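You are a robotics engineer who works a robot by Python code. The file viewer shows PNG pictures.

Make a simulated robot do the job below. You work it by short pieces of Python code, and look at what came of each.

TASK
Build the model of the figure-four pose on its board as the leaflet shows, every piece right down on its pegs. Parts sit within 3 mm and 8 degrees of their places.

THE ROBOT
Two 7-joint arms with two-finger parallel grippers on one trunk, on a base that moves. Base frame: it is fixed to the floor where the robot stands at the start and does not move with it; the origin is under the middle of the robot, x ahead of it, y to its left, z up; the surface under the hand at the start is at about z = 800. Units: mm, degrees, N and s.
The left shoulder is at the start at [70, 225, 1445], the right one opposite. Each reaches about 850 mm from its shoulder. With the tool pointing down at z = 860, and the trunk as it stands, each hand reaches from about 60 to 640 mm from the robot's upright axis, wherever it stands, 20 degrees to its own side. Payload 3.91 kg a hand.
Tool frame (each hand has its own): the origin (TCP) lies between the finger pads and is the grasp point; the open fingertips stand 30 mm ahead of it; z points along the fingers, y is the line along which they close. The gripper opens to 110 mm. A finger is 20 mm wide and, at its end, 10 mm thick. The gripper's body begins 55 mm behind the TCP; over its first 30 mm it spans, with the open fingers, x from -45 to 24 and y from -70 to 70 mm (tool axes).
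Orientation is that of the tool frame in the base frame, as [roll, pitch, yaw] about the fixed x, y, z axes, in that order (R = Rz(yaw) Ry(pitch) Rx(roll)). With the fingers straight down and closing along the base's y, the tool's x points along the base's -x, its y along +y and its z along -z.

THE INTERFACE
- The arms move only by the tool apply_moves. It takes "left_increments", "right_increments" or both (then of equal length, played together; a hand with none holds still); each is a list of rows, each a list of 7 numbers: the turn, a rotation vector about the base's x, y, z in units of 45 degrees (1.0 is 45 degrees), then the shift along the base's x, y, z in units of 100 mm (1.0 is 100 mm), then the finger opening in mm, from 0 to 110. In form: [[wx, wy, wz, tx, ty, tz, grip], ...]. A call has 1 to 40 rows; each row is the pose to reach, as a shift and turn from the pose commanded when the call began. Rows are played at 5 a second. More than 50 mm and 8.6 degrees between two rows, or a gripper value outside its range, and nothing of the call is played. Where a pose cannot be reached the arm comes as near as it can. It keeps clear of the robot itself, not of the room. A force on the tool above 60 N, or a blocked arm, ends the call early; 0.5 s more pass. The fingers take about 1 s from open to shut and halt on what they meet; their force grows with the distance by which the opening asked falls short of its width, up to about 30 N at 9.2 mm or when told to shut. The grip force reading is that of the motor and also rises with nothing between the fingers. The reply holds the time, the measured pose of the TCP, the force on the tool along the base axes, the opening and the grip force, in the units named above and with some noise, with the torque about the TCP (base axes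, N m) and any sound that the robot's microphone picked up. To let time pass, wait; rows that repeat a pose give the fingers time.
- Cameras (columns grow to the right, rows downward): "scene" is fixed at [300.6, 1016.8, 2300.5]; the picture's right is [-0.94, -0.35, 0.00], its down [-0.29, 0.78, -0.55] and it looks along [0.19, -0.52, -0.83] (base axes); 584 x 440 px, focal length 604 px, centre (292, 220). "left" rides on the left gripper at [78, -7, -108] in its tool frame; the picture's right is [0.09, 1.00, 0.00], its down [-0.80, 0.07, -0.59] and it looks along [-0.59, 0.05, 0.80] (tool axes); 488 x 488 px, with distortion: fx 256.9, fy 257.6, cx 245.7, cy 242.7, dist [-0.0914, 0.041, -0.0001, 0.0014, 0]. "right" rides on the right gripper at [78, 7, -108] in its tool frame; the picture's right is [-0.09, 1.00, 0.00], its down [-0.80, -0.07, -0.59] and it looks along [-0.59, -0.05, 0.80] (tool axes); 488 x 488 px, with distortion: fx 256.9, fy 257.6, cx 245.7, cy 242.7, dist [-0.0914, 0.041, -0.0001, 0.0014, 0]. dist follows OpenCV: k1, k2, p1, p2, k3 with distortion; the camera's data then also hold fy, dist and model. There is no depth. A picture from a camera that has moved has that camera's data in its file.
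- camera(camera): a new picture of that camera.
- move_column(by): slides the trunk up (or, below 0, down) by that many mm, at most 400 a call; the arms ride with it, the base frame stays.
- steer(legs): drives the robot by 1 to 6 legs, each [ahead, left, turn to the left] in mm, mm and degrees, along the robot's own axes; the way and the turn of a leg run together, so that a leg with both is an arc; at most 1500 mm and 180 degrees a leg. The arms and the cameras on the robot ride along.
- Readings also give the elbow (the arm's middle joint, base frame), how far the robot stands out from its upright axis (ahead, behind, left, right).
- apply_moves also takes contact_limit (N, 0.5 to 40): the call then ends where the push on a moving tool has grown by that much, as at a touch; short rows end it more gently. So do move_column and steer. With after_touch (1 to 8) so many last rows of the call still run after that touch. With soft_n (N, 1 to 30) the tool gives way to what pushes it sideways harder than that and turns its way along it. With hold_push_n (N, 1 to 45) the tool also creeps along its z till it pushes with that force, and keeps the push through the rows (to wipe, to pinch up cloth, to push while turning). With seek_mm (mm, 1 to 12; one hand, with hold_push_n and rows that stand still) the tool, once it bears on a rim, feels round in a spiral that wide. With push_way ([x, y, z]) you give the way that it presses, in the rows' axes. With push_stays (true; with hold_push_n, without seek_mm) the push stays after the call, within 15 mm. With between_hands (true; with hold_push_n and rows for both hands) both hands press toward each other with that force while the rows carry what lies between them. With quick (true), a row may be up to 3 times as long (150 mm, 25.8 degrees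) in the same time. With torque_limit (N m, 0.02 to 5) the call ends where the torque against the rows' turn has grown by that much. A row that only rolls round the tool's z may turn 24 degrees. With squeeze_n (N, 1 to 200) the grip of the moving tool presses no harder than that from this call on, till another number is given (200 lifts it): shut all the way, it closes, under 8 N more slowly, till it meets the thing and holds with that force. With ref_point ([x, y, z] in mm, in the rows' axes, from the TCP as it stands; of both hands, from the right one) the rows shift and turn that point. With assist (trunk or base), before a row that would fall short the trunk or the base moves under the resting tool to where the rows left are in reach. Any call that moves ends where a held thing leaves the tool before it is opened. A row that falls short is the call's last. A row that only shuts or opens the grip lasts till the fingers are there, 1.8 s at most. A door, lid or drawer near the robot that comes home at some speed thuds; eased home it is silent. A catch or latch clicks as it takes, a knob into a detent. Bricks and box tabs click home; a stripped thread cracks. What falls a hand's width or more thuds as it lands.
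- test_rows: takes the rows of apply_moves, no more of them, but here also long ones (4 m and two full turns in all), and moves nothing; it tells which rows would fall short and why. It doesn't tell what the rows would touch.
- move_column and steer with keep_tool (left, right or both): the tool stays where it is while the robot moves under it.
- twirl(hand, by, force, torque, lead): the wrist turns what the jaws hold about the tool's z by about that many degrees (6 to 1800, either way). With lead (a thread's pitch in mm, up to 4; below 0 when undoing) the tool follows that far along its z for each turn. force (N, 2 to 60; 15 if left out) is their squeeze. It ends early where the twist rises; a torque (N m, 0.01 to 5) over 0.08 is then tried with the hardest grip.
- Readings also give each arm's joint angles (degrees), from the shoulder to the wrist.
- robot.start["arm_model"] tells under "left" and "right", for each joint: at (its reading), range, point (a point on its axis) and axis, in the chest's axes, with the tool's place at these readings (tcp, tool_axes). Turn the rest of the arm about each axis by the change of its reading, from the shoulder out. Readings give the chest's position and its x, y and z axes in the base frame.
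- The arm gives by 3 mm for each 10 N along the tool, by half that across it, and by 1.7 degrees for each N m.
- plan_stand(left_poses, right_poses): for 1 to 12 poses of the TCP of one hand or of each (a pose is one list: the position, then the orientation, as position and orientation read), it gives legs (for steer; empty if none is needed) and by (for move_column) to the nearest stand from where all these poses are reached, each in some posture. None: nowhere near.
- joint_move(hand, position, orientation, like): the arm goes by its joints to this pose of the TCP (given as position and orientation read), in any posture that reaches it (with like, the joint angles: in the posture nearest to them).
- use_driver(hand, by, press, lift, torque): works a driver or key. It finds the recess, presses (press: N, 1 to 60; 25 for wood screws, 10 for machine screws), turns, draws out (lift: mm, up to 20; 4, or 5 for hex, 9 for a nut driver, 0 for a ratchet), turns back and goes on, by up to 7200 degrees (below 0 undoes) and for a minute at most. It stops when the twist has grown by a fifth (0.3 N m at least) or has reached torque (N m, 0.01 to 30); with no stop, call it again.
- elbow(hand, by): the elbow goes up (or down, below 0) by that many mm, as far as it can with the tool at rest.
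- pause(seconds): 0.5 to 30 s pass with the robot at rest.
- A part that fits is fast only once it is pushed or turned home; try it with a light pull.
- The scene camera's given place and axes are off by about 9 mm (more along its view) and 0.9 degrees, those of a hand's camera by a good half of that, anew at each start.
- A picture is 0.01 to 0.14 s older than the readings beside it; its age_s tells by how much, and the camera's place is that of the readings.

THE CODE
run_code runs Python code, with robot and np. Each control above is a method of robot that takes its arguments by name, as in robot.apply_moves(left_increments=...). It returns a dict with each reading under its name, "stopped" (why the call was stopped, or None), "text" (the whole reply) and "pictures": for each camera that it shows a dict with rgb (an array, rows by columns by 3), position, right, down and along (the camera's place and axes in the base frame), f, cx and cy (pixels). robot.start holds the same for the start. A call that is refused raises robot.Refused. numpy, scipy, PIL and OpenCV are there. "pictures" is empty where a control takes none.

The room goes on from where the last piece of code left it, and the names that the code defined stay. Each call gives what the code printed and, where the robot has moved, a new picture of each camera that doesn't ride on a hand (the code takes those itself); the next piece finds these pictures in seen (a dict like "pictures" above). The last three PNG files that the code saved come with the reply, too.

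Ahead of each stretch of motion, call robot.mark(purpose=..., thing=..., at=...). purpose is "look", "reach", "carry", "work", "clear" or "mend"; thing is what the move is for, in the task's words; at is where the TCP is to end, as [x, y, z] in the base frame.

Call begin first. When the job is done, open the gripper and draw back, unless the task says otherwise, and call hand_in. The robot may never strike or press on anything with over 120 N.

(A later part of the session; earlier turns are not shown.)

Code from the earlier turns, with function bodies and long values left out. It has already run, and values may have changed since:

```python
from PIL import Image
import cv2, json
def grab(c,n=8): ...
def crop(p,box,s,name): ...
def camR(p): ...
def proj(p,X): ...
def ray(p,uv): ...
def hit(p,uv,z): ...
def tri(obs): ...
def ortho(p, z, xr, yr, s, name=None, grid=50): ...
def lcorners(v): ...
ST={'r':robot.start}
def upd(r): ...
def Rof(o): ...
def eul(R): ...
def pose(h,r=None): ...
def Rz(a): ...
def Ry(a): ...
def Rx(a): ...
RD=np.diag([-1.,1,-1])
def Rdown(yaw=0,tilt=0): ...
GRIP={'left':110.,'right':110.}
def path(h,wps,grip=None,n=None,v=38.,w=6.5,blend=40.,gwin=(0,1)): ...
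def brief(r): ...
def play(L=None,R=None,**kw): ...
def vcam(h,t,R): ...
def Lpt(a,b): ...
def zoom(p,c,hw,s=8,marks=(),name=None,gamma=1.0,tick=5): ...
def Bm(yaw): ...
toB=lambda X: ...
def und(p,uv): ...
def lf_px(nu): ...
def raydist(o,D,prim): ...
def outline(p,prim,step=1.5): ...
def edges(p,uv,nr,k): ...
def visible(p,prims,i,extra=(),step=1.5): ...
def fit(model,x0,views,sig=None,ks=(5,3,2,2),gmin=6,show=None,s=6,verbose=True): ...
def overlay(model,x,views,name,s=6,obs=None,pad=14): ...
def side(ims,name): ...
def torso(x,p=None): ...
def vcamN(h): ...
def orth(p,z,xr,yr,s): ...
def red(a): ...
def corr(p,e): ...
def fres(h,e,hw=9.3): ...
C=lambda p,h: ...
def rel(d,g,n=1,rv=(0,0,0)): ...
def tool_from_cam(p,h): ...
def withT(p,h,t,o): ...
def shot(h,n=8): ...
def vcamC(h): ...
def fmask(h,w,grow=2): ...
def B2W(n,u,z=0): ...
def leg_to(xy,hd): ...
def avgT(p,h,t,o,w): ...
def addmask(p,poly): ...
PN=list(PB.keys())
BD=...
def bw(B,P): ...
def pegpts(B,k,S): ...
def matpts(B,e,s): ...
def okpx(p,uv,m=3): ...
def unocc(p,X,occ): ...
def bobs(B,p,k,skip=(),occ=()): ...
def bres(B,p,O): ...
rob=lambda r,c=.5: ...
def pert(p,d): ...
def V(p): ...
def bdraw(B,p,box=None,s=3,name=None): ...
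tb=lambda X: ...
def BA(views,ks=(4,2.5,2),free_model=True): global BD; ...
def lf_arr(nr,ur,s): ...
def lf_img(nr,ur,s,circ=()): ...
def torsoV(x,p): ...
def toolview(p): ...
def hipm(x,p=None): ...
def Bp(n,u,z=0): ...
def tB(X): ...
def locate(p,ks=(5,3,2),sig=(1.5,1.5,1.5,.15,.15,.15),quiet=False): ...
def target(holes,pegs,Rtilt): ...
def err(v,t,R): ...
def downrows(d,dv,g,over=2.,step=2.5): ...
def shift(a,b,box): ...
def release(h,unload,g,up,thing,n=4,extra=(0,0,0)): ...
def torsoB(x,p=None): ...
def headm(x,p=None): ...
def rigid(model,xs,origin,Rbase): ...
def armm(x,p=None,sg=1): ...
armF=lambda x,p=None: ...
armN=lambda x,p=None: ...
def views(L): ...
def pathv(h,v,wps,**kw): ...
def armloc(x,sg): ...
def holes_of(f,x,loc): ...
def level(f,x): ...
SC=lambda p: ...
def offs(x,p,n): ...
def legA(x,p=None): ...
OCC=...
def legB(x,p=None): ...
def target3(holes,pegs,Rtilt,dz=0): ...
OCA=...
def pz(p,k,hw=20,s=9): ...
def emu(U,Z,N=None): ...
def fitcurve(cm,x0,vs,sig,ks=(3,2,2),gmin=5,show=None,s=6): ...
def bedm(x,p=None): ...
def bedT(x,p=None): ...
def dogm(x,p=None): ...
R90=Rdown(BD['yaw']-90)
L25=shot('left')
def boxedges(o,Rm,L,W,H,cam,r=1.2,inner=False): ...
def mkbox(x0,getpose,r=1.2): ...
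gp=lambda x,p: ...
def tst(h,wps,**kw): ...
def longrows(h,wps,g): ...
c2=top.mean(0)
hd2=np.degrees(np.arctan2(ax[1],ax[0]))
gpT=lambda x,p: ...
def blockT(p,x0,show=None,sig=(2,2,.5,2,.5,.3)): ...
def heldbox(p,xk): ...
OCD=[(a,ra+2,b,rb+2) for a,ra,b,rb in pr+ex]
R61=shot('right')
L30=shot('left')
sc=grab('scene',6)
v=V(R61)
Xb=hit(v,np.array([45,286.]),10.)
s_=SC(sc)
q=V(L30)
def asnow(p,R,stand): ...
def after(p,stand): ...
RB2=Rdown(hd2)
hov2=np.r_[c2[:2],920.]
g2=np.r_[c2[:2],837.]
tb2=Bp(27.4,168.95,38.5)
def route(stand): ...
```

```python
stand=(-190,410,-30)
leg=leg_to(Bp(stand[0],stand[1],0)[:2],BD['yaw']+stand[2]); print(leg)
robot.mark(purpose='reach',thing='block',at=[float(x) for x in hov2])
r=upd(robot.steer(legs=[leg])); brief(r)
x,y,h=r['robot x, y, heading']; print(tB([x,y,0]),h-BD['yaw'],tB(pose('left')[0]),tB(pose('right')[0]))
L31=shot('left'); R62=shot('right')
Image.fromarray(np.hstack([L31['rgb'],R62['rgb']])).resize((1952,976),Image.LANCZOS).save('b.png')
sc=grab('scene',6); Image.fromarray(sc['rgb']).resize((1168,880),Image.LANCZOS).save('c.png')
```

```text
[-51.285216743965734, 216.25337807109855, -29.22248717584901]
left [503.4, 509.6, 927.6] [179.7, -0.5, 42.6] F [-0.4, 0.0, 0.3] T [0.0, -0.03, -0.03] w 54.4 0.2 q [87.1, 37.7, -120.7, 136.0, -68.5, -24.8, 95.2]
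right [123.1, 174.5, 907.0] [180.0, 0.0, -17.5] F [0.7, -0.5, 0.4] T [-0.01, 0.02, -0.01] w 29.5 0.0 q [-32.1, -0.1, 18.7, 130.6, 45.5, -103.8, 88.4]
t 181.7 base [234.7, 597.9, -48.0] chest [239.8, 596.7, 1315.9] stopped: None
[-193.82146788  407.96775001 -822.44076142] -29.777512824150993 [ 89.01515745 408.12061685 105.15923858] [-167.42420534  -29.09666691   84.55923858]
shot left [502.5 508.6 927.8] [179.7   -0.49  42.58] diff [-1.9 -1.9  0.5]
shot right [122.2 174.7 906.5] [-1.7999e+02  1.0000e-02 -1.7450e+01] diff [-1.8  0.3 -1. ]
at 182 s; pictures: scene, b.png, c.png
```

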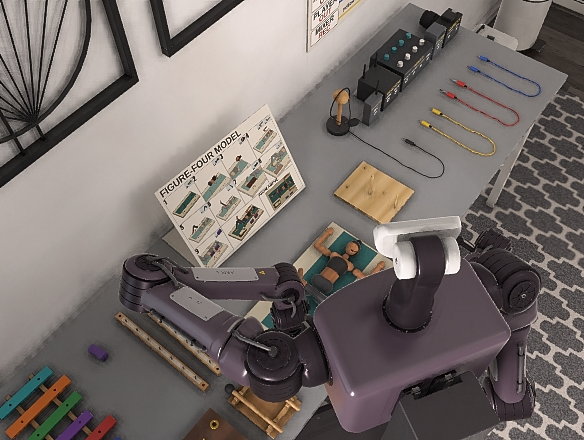

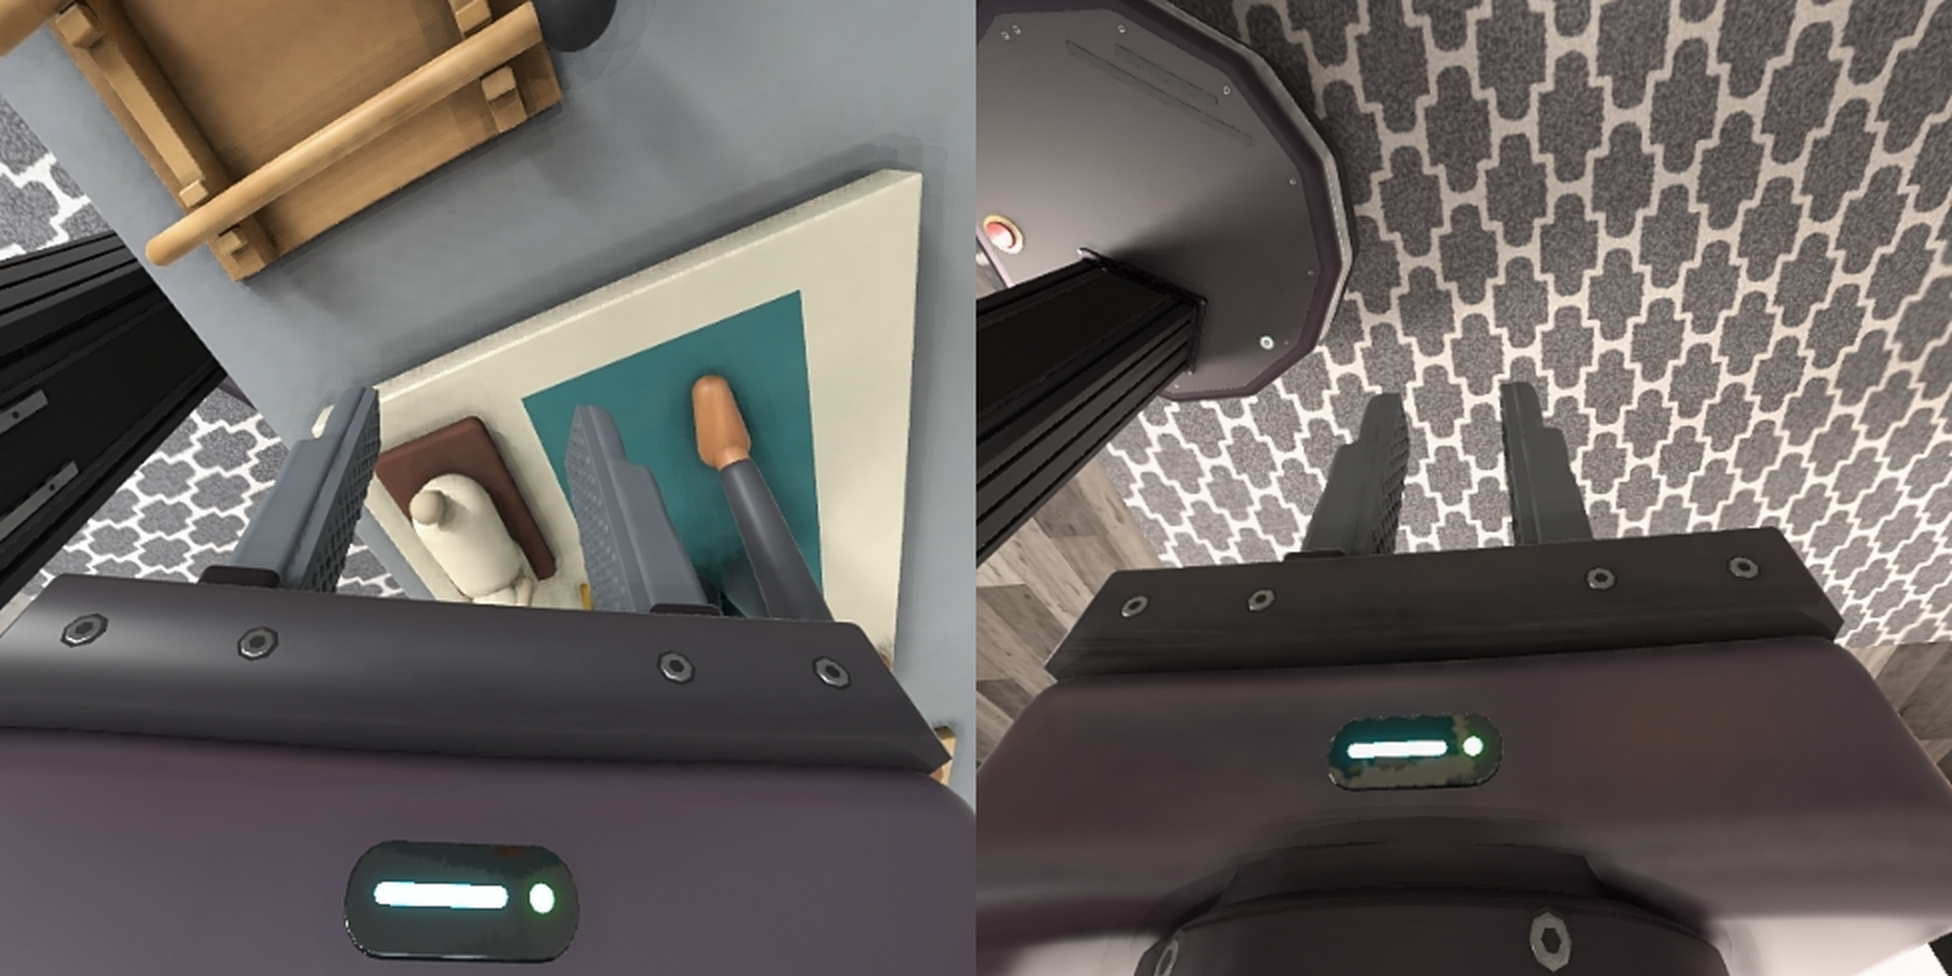

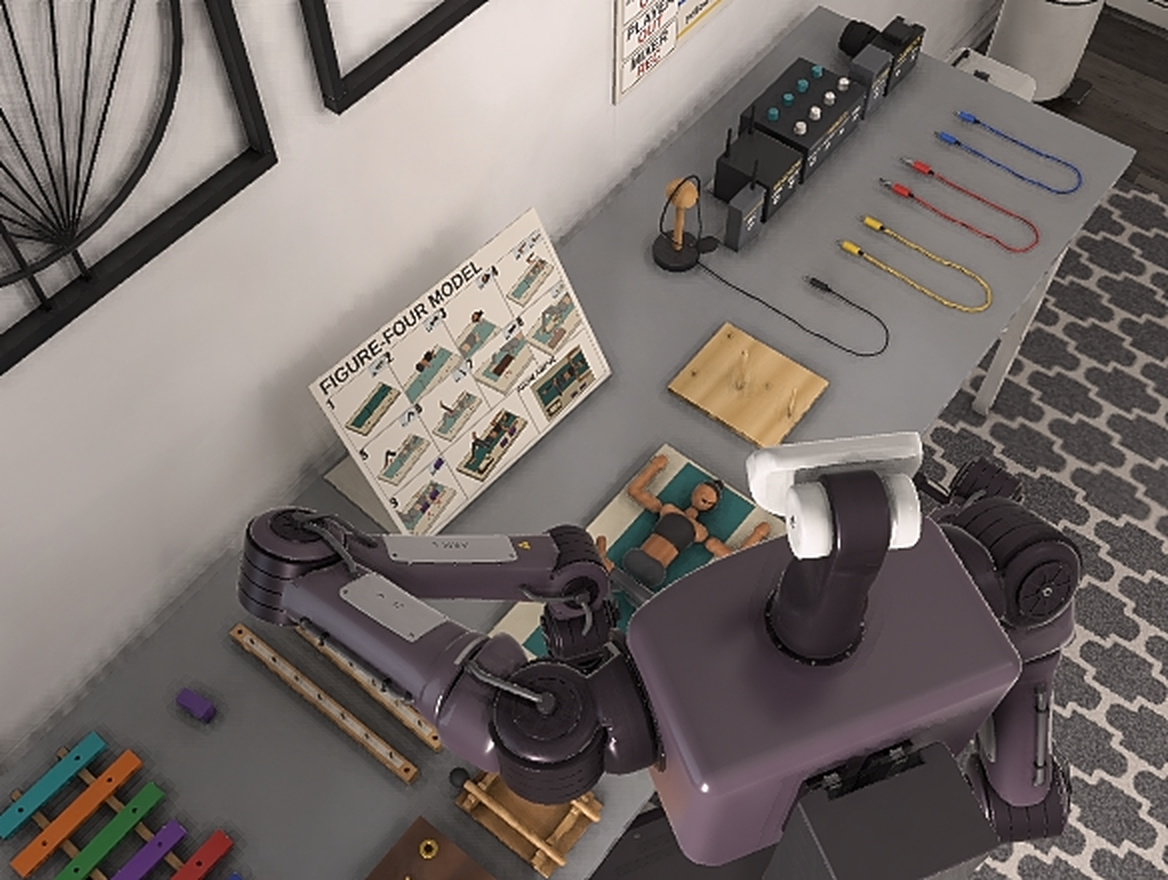

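```python
X,e=tri([(V(L25),np.array([68.5,82.])),(SC(sc),np.array([247,368.]))]); print('mallet ball',X,tB(X),e)
wL=[(Bp(220,445,118),Rdown(-104)),(Bp(360,580,112),Rdown(-56)),(hov2,RB2)]
rows,t=tst('left',wL,grip=46,v=40,w=7.5,blend=60); print(len(rows),t)
print(np.c_[np.array([tB(pose('left')[0]+np.array(r[3:6])*100) for r in rows]),np.array(rows)[:,2]*45].round(0))
# the wall and the table's back edge
s_=SC(sc); print(tB(hit(s_,np.array([[20,370],[120,276],[330,87]]),800.)).round())
```

```text
mallet ball [595.24308087 566.60574957 824.54279976] [158.42611339 490.98753536   2.10203834] [array([0.1, 0.9]), array([-0.2,  0.1])]
19 OK
[[ 96. 410. 106.   2.]
 [118. 416. 108.   7.]
 [147. 425. 111.  15.]
 [176. 433. 114.  22.]
 [204. 444. 116.  30.]
 [229. 458. 117.  37.]
 [252. 476. 117.  45.]
 [274. 497. 116.  52.]
 [296. 518. 115.  59.]
 [317. 539. 114.  67.]
 [339. 560. 113.  74.]
 [360. 580. 111.  82.]
 [382. 601. 109.  89.]
 [403. 621. 107.  96.]
 [424. 641. 105. 104.]
 [445. 661. 102. 111.]
 [466. 681. 100. 119.]
 [482. 696.  98. 124.]
 [487. 701.  98. 126.]]
[[ 613.  857.  -22.]
 [ 620.  511.  -22.]
 [ 613. -457.  -22.]]
at 182 s; pictures: scene
```

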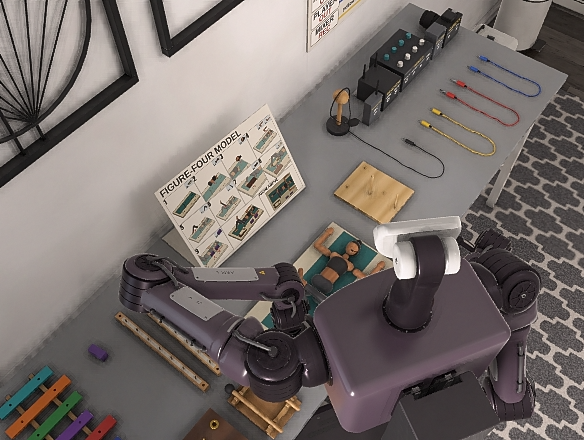

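```python
robot.mark(purpose='reach',thing='block',at=[float(x) for x in hov2])
play(rows,None)
L32=shot('left'); v=V(L32); v.pop('i',None)
Image.fromarray(L32['rgb']).resize((976,976),Image.LANCZOS).save('b.png')
a=L32['rgb'].astype(float); m=(a[...,2]>a[...,1]*1.25)&(a[...,0]>a[...,1]*1.1); m[285:]=False
n_,lab,st,cen=cv2.connectedComponentsWithStats(m.astype(np.uint8)); k=np.argmin([np.linalg.norm(c-proj(v,np.r_[c2[:2],815]))+1e3*(s[4]<200) for c,s in zip(cen[1:],st[1:])])+1
c0=hit(v,cen[k],818.); print(cen[k],c0,c2)
x0=np.r_[c0[:2],800,hd2,45.05,19.8,28.95]
xB2=fitcurve(mkbox(x0,gp),x0,[v],np.r_[5,5,.5,5,.2,.2,.2],ks=(5,4,3,2,1.5),show='a.png',s=8)
```

```text
left [973.9, 663.0, 919.2] [-180.0, -0.2, 168.7] F [-0.4, -0.6, -0.1] T [-0.03, -0.01, -0.01] w 47.3 0.0 q [87.0, 69.3, -115.7, 59.8, -64.4, 13.1, 120.7]
right [123.6, 175.0, 907.0] [180.0, 0.0, -17.5] F [-0.2, 0.0, 0.0] T [-0.01, -0.05, 0.04] w 29.5 0.1 q [-32.0, -0.6, 19.0, 130.4, 45.3, -103.5, 88.1]
t 186.6 base [234.8, 598.1, -48.0] chest [241.5, 597.8, 1316.5] stopped: None
  | left joints allow a turn about the tool's z of: [300.0, -50.0]
shot left [974.1 663.1 919.9] [-179.99   -0.23  168.74] diff [0.4 0.1 1.5]
[239.22919109 168.36107855] [973.70940609 662.68619763 818.        ] [973.36731098 663.72600386 829.        ]
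x [975.14, 662.52, 799.94, -8.01, 45.04, 19.73, 28.94] rms 0.17 n 105
at 187 s; pictures: scene, b.png, a.png
```

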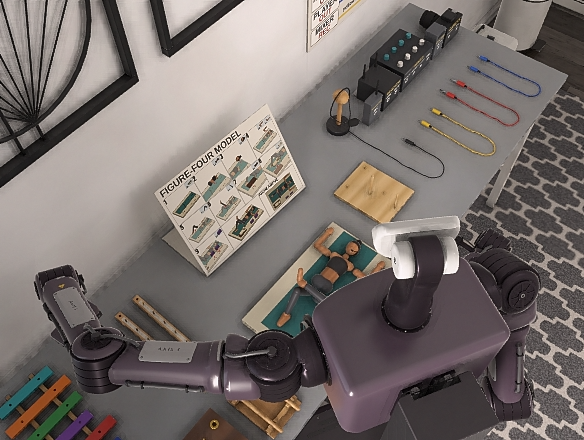

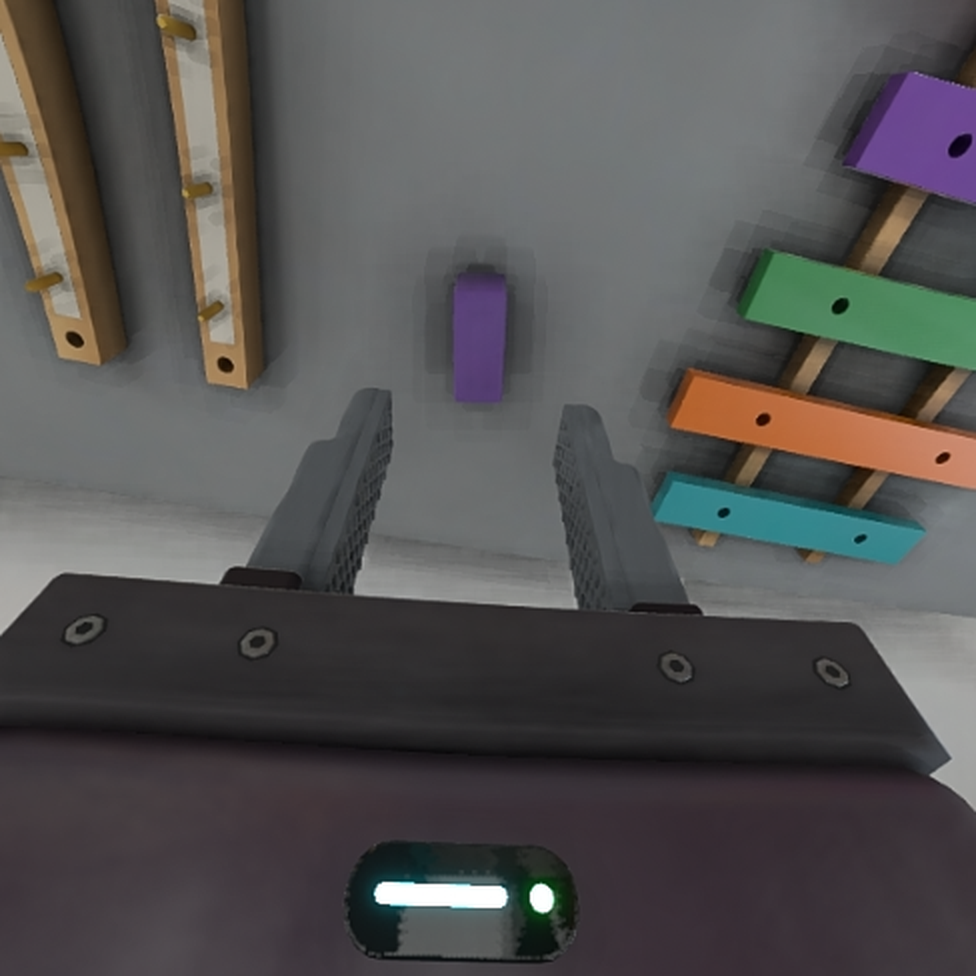

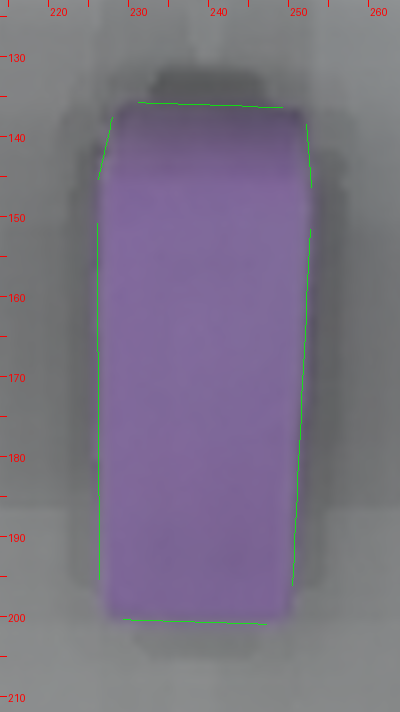

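```python
RB2=Rdown(xB2[3]); g2=np.r_[xB2[:2],837.]
rows=pathv('left',V(L32),[(g2+[0,0,40],RB2),(g2,RB2)],grip=40,n=6)
t=robot.test_rows(left_increments=rows)['text']; print(t[:200]); assert 'every row' in t
robot.mark(purpose='reach',thing='block',at=[float(x) for x in g2])
play(rows,None)
L33=shot('left'); v=V(L33); v.pop('i',None)
xb=fitcurve(mkbox(xB2,gp),xB2,[v],np.r_[3,3,.5,3,.1,.1,.1],ks=(5,3,2,1.5),show='a.png',s=6)
ob=(xb[:3]-v['t'])@v['R']; print('block2 in tool',ob,eul(v['R']))
```

```text
every row is in reach
left [973.2, 661.0, 836.6] [179.8, 0.2, 171.8] F [-0.6, -0.3, -0.4] T [0.02, 0.02, 0.0] w 39.8 0.1 q [75.4, 60.8, -120.4, 50.5, -50.0, 19.4, 129.0]
right [123.1, 175.2, 907.6] [180.0, 0.0, -17.5] F [-0.6, -0.8, -1.3] T [0.04, -0.04, 0.0] w 29.5 0.1 q [-32.1, -0.2, 18.9, 130.6, 45.5, -103.8, 88.3]
t 188.7 base [234.8, 598.1, -48.0] chest [241.2, 597.1, 1314.0] stopped: None
  | left joints allow a turn about the tool's z of: [310.0, -50.0]
shot left [972.9 661.  837.2] [179.83   0.27 171.81] diff [-0.6  0.   1.3]
x [974.76, 662.27, 800.09, -7.85, 45.05, 19.71, 28.96] rms 0.16 n 105
block2 in tool [-1.50703384  1.41187806 37.15789922] [179.8317268    0.26574076 171.81288497]
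at 189 s; pictures: scene, a.png
```

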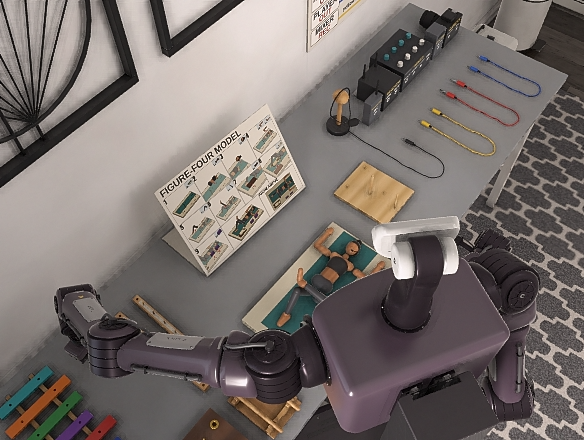

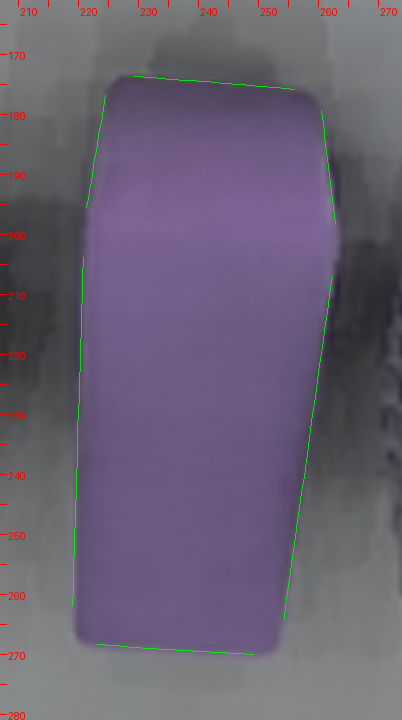

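```python
d=v['R']@np.array([0,1.2,0]); d[2]=0
play(rel(d,0,1)*2,None,squeeze_n=24)
L34=shot('left'); v=V(L34)
xk2=blockT(L34,np.array([-1.5,0,v['t'][2]-800,0,0,0]),'a.png',sig=(2,1,.5,.3,.5,.3))
hK2=[xk2[:3]+RD@Rz(xk2[3])@np.array([s*11.95,0,0]) for s in(1,-1)]
tK2,RK2=target(hK2,['b2a','b2b'],R90); print(hK2,tB(tK2),eul(RK2))
p0,_=pose('left')
wL=[(p0+[0,0,55],None),(Bp(380,610,95),Rdown(-30)),(Bp(170,440,112),Rdown(-72)),(Bp(85,362,114),Rdown(-90)),(Bp(22,285,112),RK2),(Bp(20,215,100),RK2),(tK2+[0,0,45],RK2),(tK2+[0,0,21],RK2)]
rowsL,t=tst('left',wL,v=36,blend=35,w=7); print(len(rowsL),t)
print(np.c_[np.array([tB(p0+np.array(r[3:6])*100) for r in rowsL]),np.array(rowsL)[:,2]*45].round(0))
```

```text
left [973.4, 662.4, 837.0] [179.8, 0.1, 171.9] F [0.6, -1.0, -0.2] T [-0.04, 0.0, -0.01] w 19.7 23.8 q [75.4, 60.8, -120.4, 50.1, -50.2, 19.8, 128.8]
right [122.9, 175.2, 907.6] [180.0, 0.0, -17.5] F [-0.1, 0.1, 0.0] T [0.0, -0.01, -0.05] w 29.5 0.1 q [-32.1, -0.2, 18.9, 130.6, 45.5, -103.8, 88.3]
t 189.6 base [234.8, 598.1, -48.0] chest [241.1, 597.1, 1314.0] stopped: None
  | left joints allow a turn about the tool's z of: [310.0, -50.0]
shot left [972.9 662.7 837.4] [1.7983e+02 8.0000e-02 1.7186e+02] diff [-0.9  0.6  0.8]
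x [-1.28, -0.02, 37.52, -0.01, 0.02, 0.0] rms 0.16 n 56
[array([-1.32288702e+01, -2.19761745e-02,  3.75151710e+01]), array([ 1.06711296e+01, -1.93818056e-02,  3.75151710e+01])] [ 27.44117192 170.22957278  37.51517096] [180.           0.          71.73543606]
25 OK
[[ 488.  700.   24.   -0.]
 [ 486.  699.   48.   -0.]
 [ 473.  688.   70.   -3.]
 [ 448.  667.   79.   -8.]
 [ 421.  644.   85.  -14.]
 [ 393.  621.   91.  -19.]
 [ 366.  599.   96.  -25.]
 [ 338.  576.   98.  -30.]
 [ 310.  554.  101.  -36.]
 [ 282.  531.  103.  -41.]
 [ 254.  508.  105.  -47.]
 [ 227.  486.  107.  -53.]
 [ 199.  463.  110.  -58.]
 [ 171.  440.  112.  -64.]
 [ 144.  416.  113.  -69.]
 [ 118.  392.  113.  -75.]
 [  92.  367.  114.  -81.]
 [  68.  341.  113.  -87.]
 [  45.  313.  113.  -94.]
 [  28.  283.  111. -100.]
 [  21.  250.  106. -100.]
 [  22.  215.   98. -100.]
 [  25.  186.   84. -100.]
 [  27.  170.   68. -100.]
 [  27.  170.   59. -100.]]
at 190 s; pictures: scene, a.png
```

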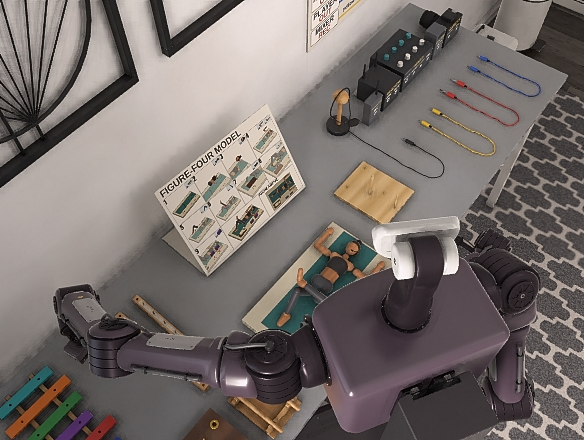

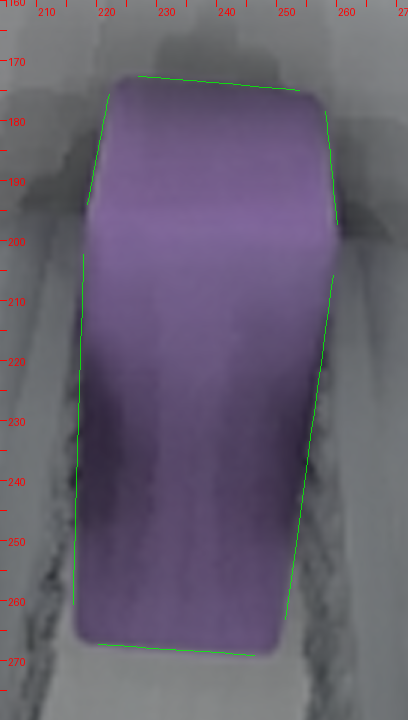

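```python
robot.mark(purpose='carry',thing='block',at=[float(x) for x in tK2+[0,0,21]])
play(rowsL,None)
L35=shot('left')
xk2=blockT(L35,xk2,'b.png',sig=(2,1,.3,.3,.5,.3))
OCB=[(Bp(27.35,80,z),13,Bp(27.35,108,z),13) for z in(8,15,22)]
L35['occ']=OCC+OCA+OCD+OCB+heldbox(L35,xk2); L35['skip']=tuple(k for k in PN if k!='post')
v=locate(L35)
hK2=[xk2[:3]+RD@Rz(xk2[3])@np.array([s*11.95,0,0]) for s in(1,-1)]
tK2,RK2=target(hK2,['b2a','b2b'],R90); d,dv=err(v,tK2,RK2)
im=bdraw(BD,v,box=((290,150),(198,150)),s=3.5,name='a.png')
```

```text
left [370.7, 302.6, 882.5] [-179.7, 0.0, 71.9] F [-0.1, 0.0, -0.4] T [-0.01, -0.02, 0.05] w 19.7 23.8 q [79.6, -8.2, -113.4, 90.1, -67.9, -10.2, 128.6]
right [122.0, 175.3, 905.2] [-179.9, 0.0, -17.5] F [-0.4, 0.7, 0.0] T [0.03, 0.03, 0.01] w 29.5 0.1 q [-32.2, -0.3, 18.7, 130.5, 45.6, -103.5, 88.2]
t 195.1 base [234.8, 598.1, -48.0] chest [238.1, 594.2, 1316.1] stopped: None
  | left joints allow a turn about the tool's z of: [130.0, -50.0]
shot left [369.5 303.  883.1] [-1.7971e+02 -2.0000e-02  7.1920e+01] diff [-2.4  0.8  1.1]
x [-1.34, 0.02, 37.56, -0.02, 0.06, 0.01] rms 0.26 n 55
locate d [ 1.16 -0.44  0.08  0.1   0.    0.06] sd [0.15 0.12 0.63 0.08 0.13 0.07] mad 0.33 [0, 1, 'post']
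to go (world) [ -0.15   0.4  -23.15] board [ -0.27   0.34 -23.15] turn [-0.21 -0.28 -0.24]
at 195 s; pictures: scene, b.png, a.png
```

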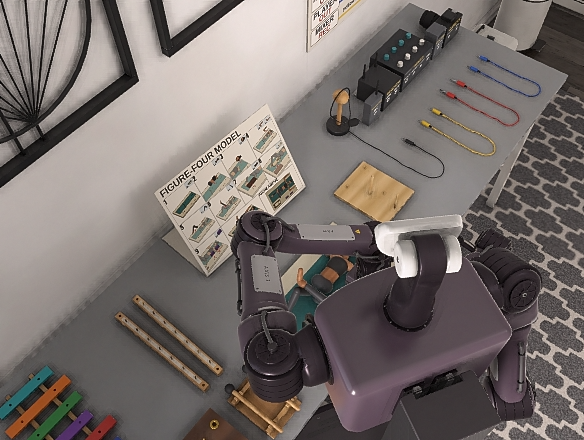

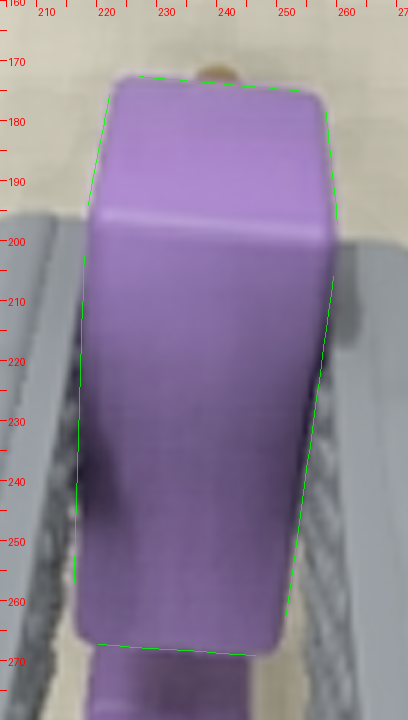

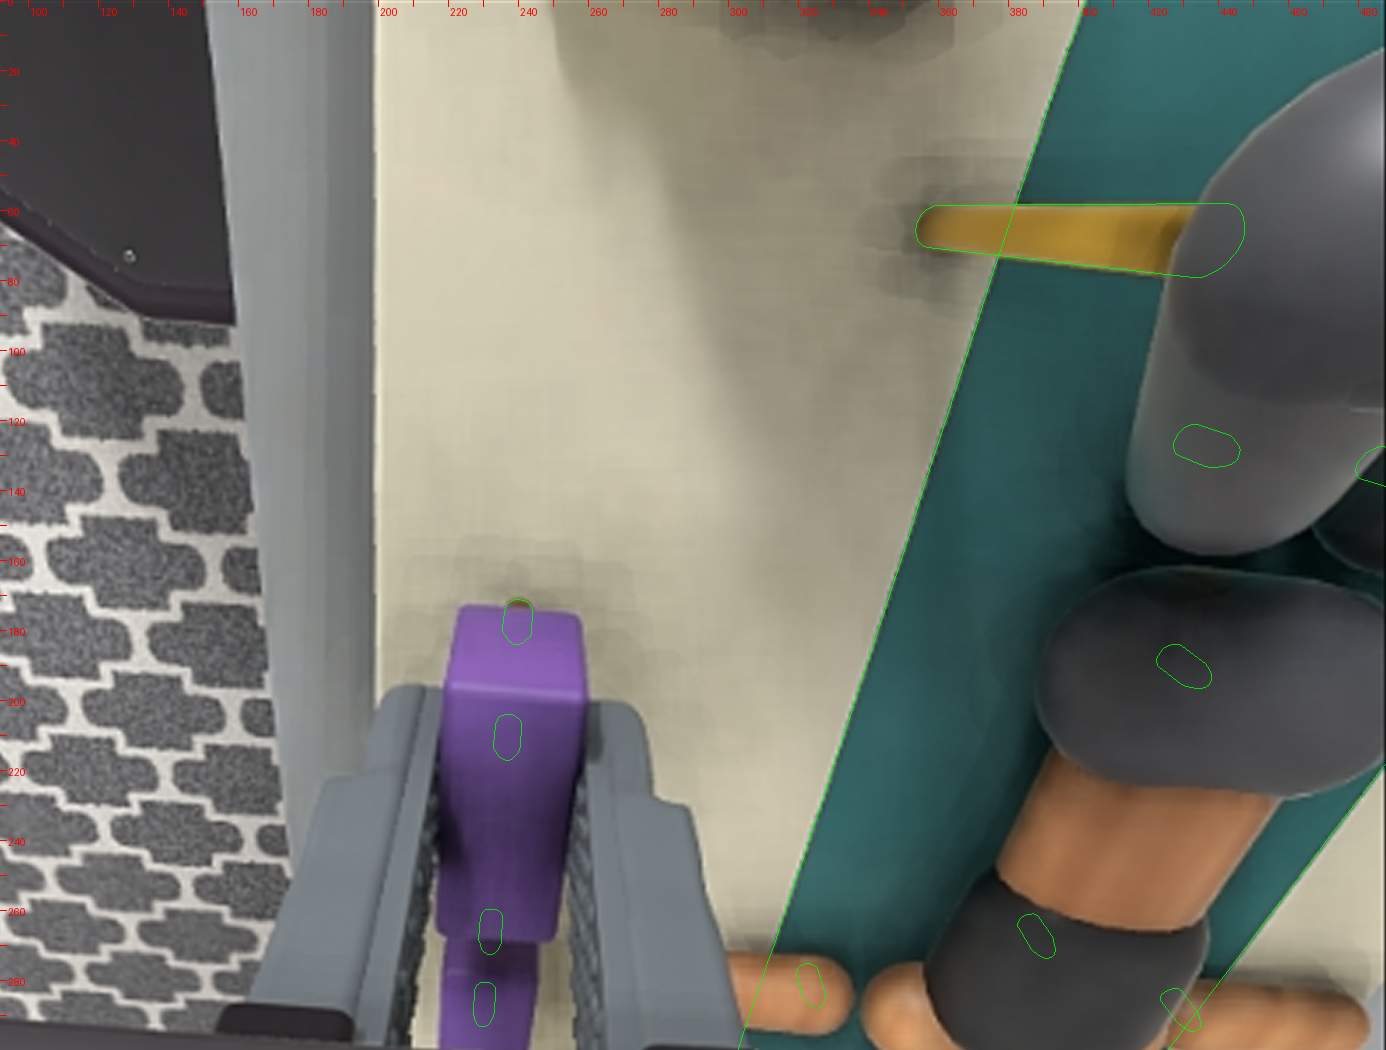

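```python
robot.mark(purpose='carry',thing='block',at=[float(x) for x in tK2])
r=play(downrows(d,dv,0,over=2.,step=2.5),None,contact_limit=5)
L36=shot('left'); L36['occ']=OCC+OCA+OCD+OCB+heldbox(L36,xk2); L36['skip']=L35['skip']; v=locate(L36); d,dv=err(v,tK2,RK2)
_=blockT(L36,xk2,None,sig=(2,1,.3,.3,.5,.3))
zoom(v,(250,200),(110,100),4.5,gamma=.8,name='b.png')
```

```text
left [370.0, 303.0, 861.2] [179.9, 0.1, 71.5] F [1.4, 0.4, 1.6] T [0.06, -0.03, 0.02] w 19.7 23.7 q [77.3, -9.0, -115.5, 87.5, -65.9, -11.9, 126.5]
right [122.0, 174.8, 905.4] [-179.9, 0.0, -17.5] F [0.2, 0.4, -0.5] T [-0.02, 0.01, 0.01] w 29.5 0.0 q [-32.1, -0.3, 18.7, 130.5, 45.6, -103.5, 88.3]
t 197.7 base [234.8, 598.1, -48.0] chest [238.2, 594.1, 1316.0] stopped: stopped in row 11 (left hand): the force on the tool changed by as much as was asked; the commanded pose now lies on the row's line, as far along as the tool got
  | left joints allow a turn about the tool's z of: [110.0, -50.0]
  | stopped in row 11 (left hand): the force on the tool changed by as much as was asked; the commanded pose now lies on the row's line, as far along as the tool got
shot left [369.3 303.  861.5] [1.7988e+02 1.5000e-01 7.1470e+01] diff [-1.4  0.1  0.6]
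locate d [ 0.93 -0.3  -0.31  0.    0.02  0.02] sd [0.53 1.43 0.69 0.13 0.14 0.09] mad 0.07 [0, 1]
to go (world) [ 0.3   0.22 -1.18] board [ 0.21  0.3  -1.18] turn [0.17 0.05 0.25]
x [-1.36, -0.01, 37.58, -0.03, 0.1, 0.03] rms 0.25 n 56
at 198 s; pictures: scene, b.png
```

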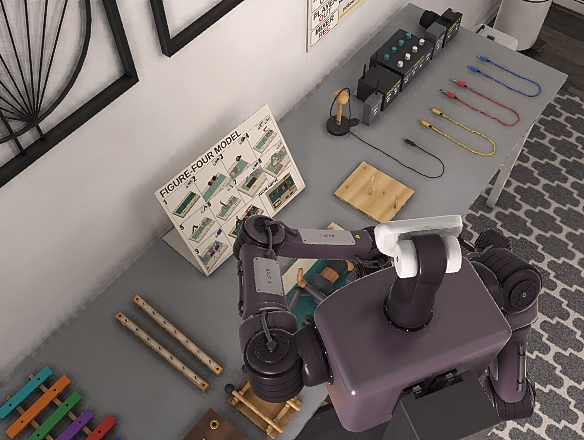

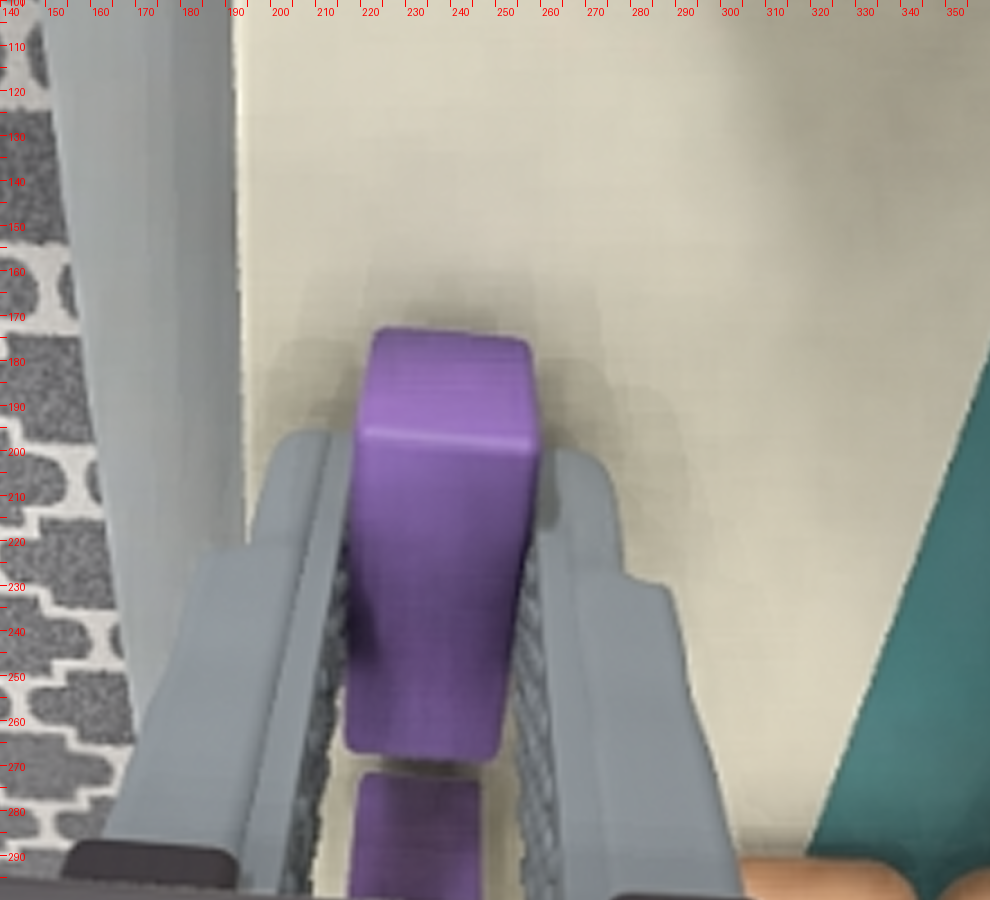

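```python
robot.mark(purpose='work',thing='block',at=[float(x) for x in tK2])
r=play(rel((0,0,-3.5),0,2)+[rel((0,0,-3.5),0,1)[0]]*2,None,contact_limit=14)
L37=shot('left'); L37['occ']=OCC+OCA+OCD+OCB+heldbox(L37,xk2); L37['skip']=L35['skip']; v=locate(L37); d,dv=err(v,tK2,RK2)
p0,R0_=pose('left')
for end,yaw in [((60,230,230),-108),((100,280,250),-108),((120,300,280),-108),((40,200,200),-108),((130,330,220),-108),((150,300,300),-108),((110,260,270),-108)]:
    wL=[(p0+[0,0,70],None),(Bp(30,180,170),None),(Bp(*end),Rdown(yaw))]
    rows,t=tst('left',wL,grip=44,v=36,blend=30,gwin=(0,.01)); print(end,len(rows),t)
```

```text
left [370.0, 303.0, 861.2] [179.9, 0.1, 71.4] F [1.5, 1.7, 9.4] T [0.1, -0.07, 0.04] w 19.7 23.9 q [77.2, -9.0, -115.5, 87.3, -65.8, -11.8, 126.3]
right [121.8, 175.2, 905.3] [-179.9, 0.0, -17.5] F [0.3, 0.1, -0.4] T [0.02, -0.01, -0.02] w 29.5 0.1 q [-32.1, -0.3, 18.7, 130.4, 45.6, -103.5, 88.3]
t 198.7 base [234.8, 598.1, -48.0] chest [238.7, 596.1, 1316.9] stopped: None
  | left joints allow a turn about the tool's z of: [110.0, -50.0]
shot left [369.3 303.1 861.5] [1.7989e+02 1.6000e-01 7.1420e+01] diff [-1.4  0.2  0.5]
locate d [ 0.93 -0.3  -0.26 -0.02  0.03  0.06] sd [0.53 1.43 0.69 0.13 0.14 0.09] mad 0.07 [0, 1]
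to go (world) [ 0.29  0.18 -1.19] board [ 0.22  0.26 -1.19] turn [0.2  0.03 0.27]
(60, 230, 230) 8 OK
(100, 280, 250) 10 OK
(120, 300, 280) 11 OK
(40, 200, 200) 7 OK
(130, 330, 220) 11 OK
(150, 300, 300) 12 OK
(110, 260, 270) 10 OK
at 199 s; pictures: scene
```

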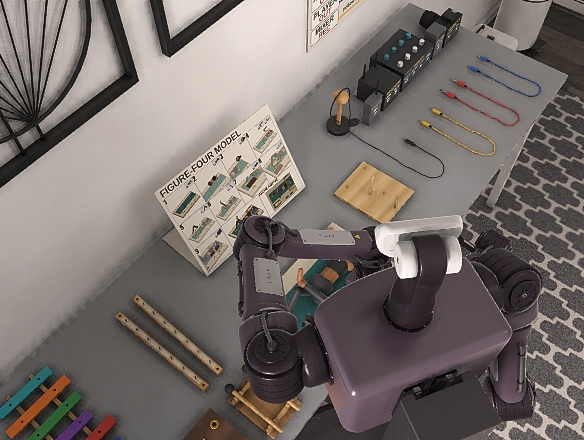

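```python
end=Bp(105,290,265)
wL=[(p0+[0,0,70],None),(Bp(32,182,170),None),(end,R90)]
GRIP['left']=36.
rows=path('left',wL,grip=100,v=36,blend=30,gwin=(.3,.95))
rows=[[0,0,0,0,0,.027,0.],[0,0,0,0,0,.027,36.]]+rows
GRIP['left']=0.
t=robot.test_rows(left_increments=rows)['text']; print(t[:200]); assert 'every row' in t
print(np.c_[np.array([tB(p0+np.array(r[3:6])*100) for r in rows]),np.array(rows)[:,6]].round(0))
robot.mark(purpose='clear',thing='block',at=[float(x) for x in end])
play(rows,None)
L38=shot('left',12)
zoom(L38,(244,150),(244,150),3.6,gamma=.8,name='a.png')
sc=grab('scene',6); Image.fromarray(sc['rgb']).resize((1168,880),Image.LANCZOS).save('c.png')
```

```text
every row is in reach
[[ 27. 170.  41.   0.]
 [ 27. 170.  41.  36.]
 [ 27. 170.  47.  36.]
 [ 27. 170.  71.  36.]
 [ 27. 171. 104.  36.]
 [ 29. 175. 136.  42.]
 [ 35. 185. 165.  51.]
 [ 46. 203. 188.  60.]
 [ 61. 224. 207.  69.]
 [ 75. 246. 227.  78.]
 [ 90. 268. 246.  87.]
 [101. 285. 260.  96.]
 [105. 290. 265. 100.]]
left [482.9, 394.0, 1085.2] [-180.0, 0.3, 72.0] F [0.9, 0.6, -0.3] T [-0.01, 0.0, -0.01] w 99.4 0.0 q [115.9, 22.7, -106.0, 130.0, -70.2, 14.4, 136.6]
right [122.1, 175.2, 905.5] [180.0, 0.0, -17.5] F [-0.5, -0.3, -0.3] T [0.01, 0.02, 0.03] w 29.5 0.1 q [-32.1, -0.2, 18.7, 130.5, 45.8, -103.6, 88.2]
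t 202.9 base [234.8, 598.1, -48.0] chest [238.1, 595.2, 1316.0] stopped: None
  | left joints allow a turn about the tool's z of: [320.0, -30.0]
shot left [ 482.   393.8 1084.3] [-179.99    0.25   71.96] diff [-1.9 -0.4 -1.8]
at 203 s; pictures: scene, a.png, c.png
```

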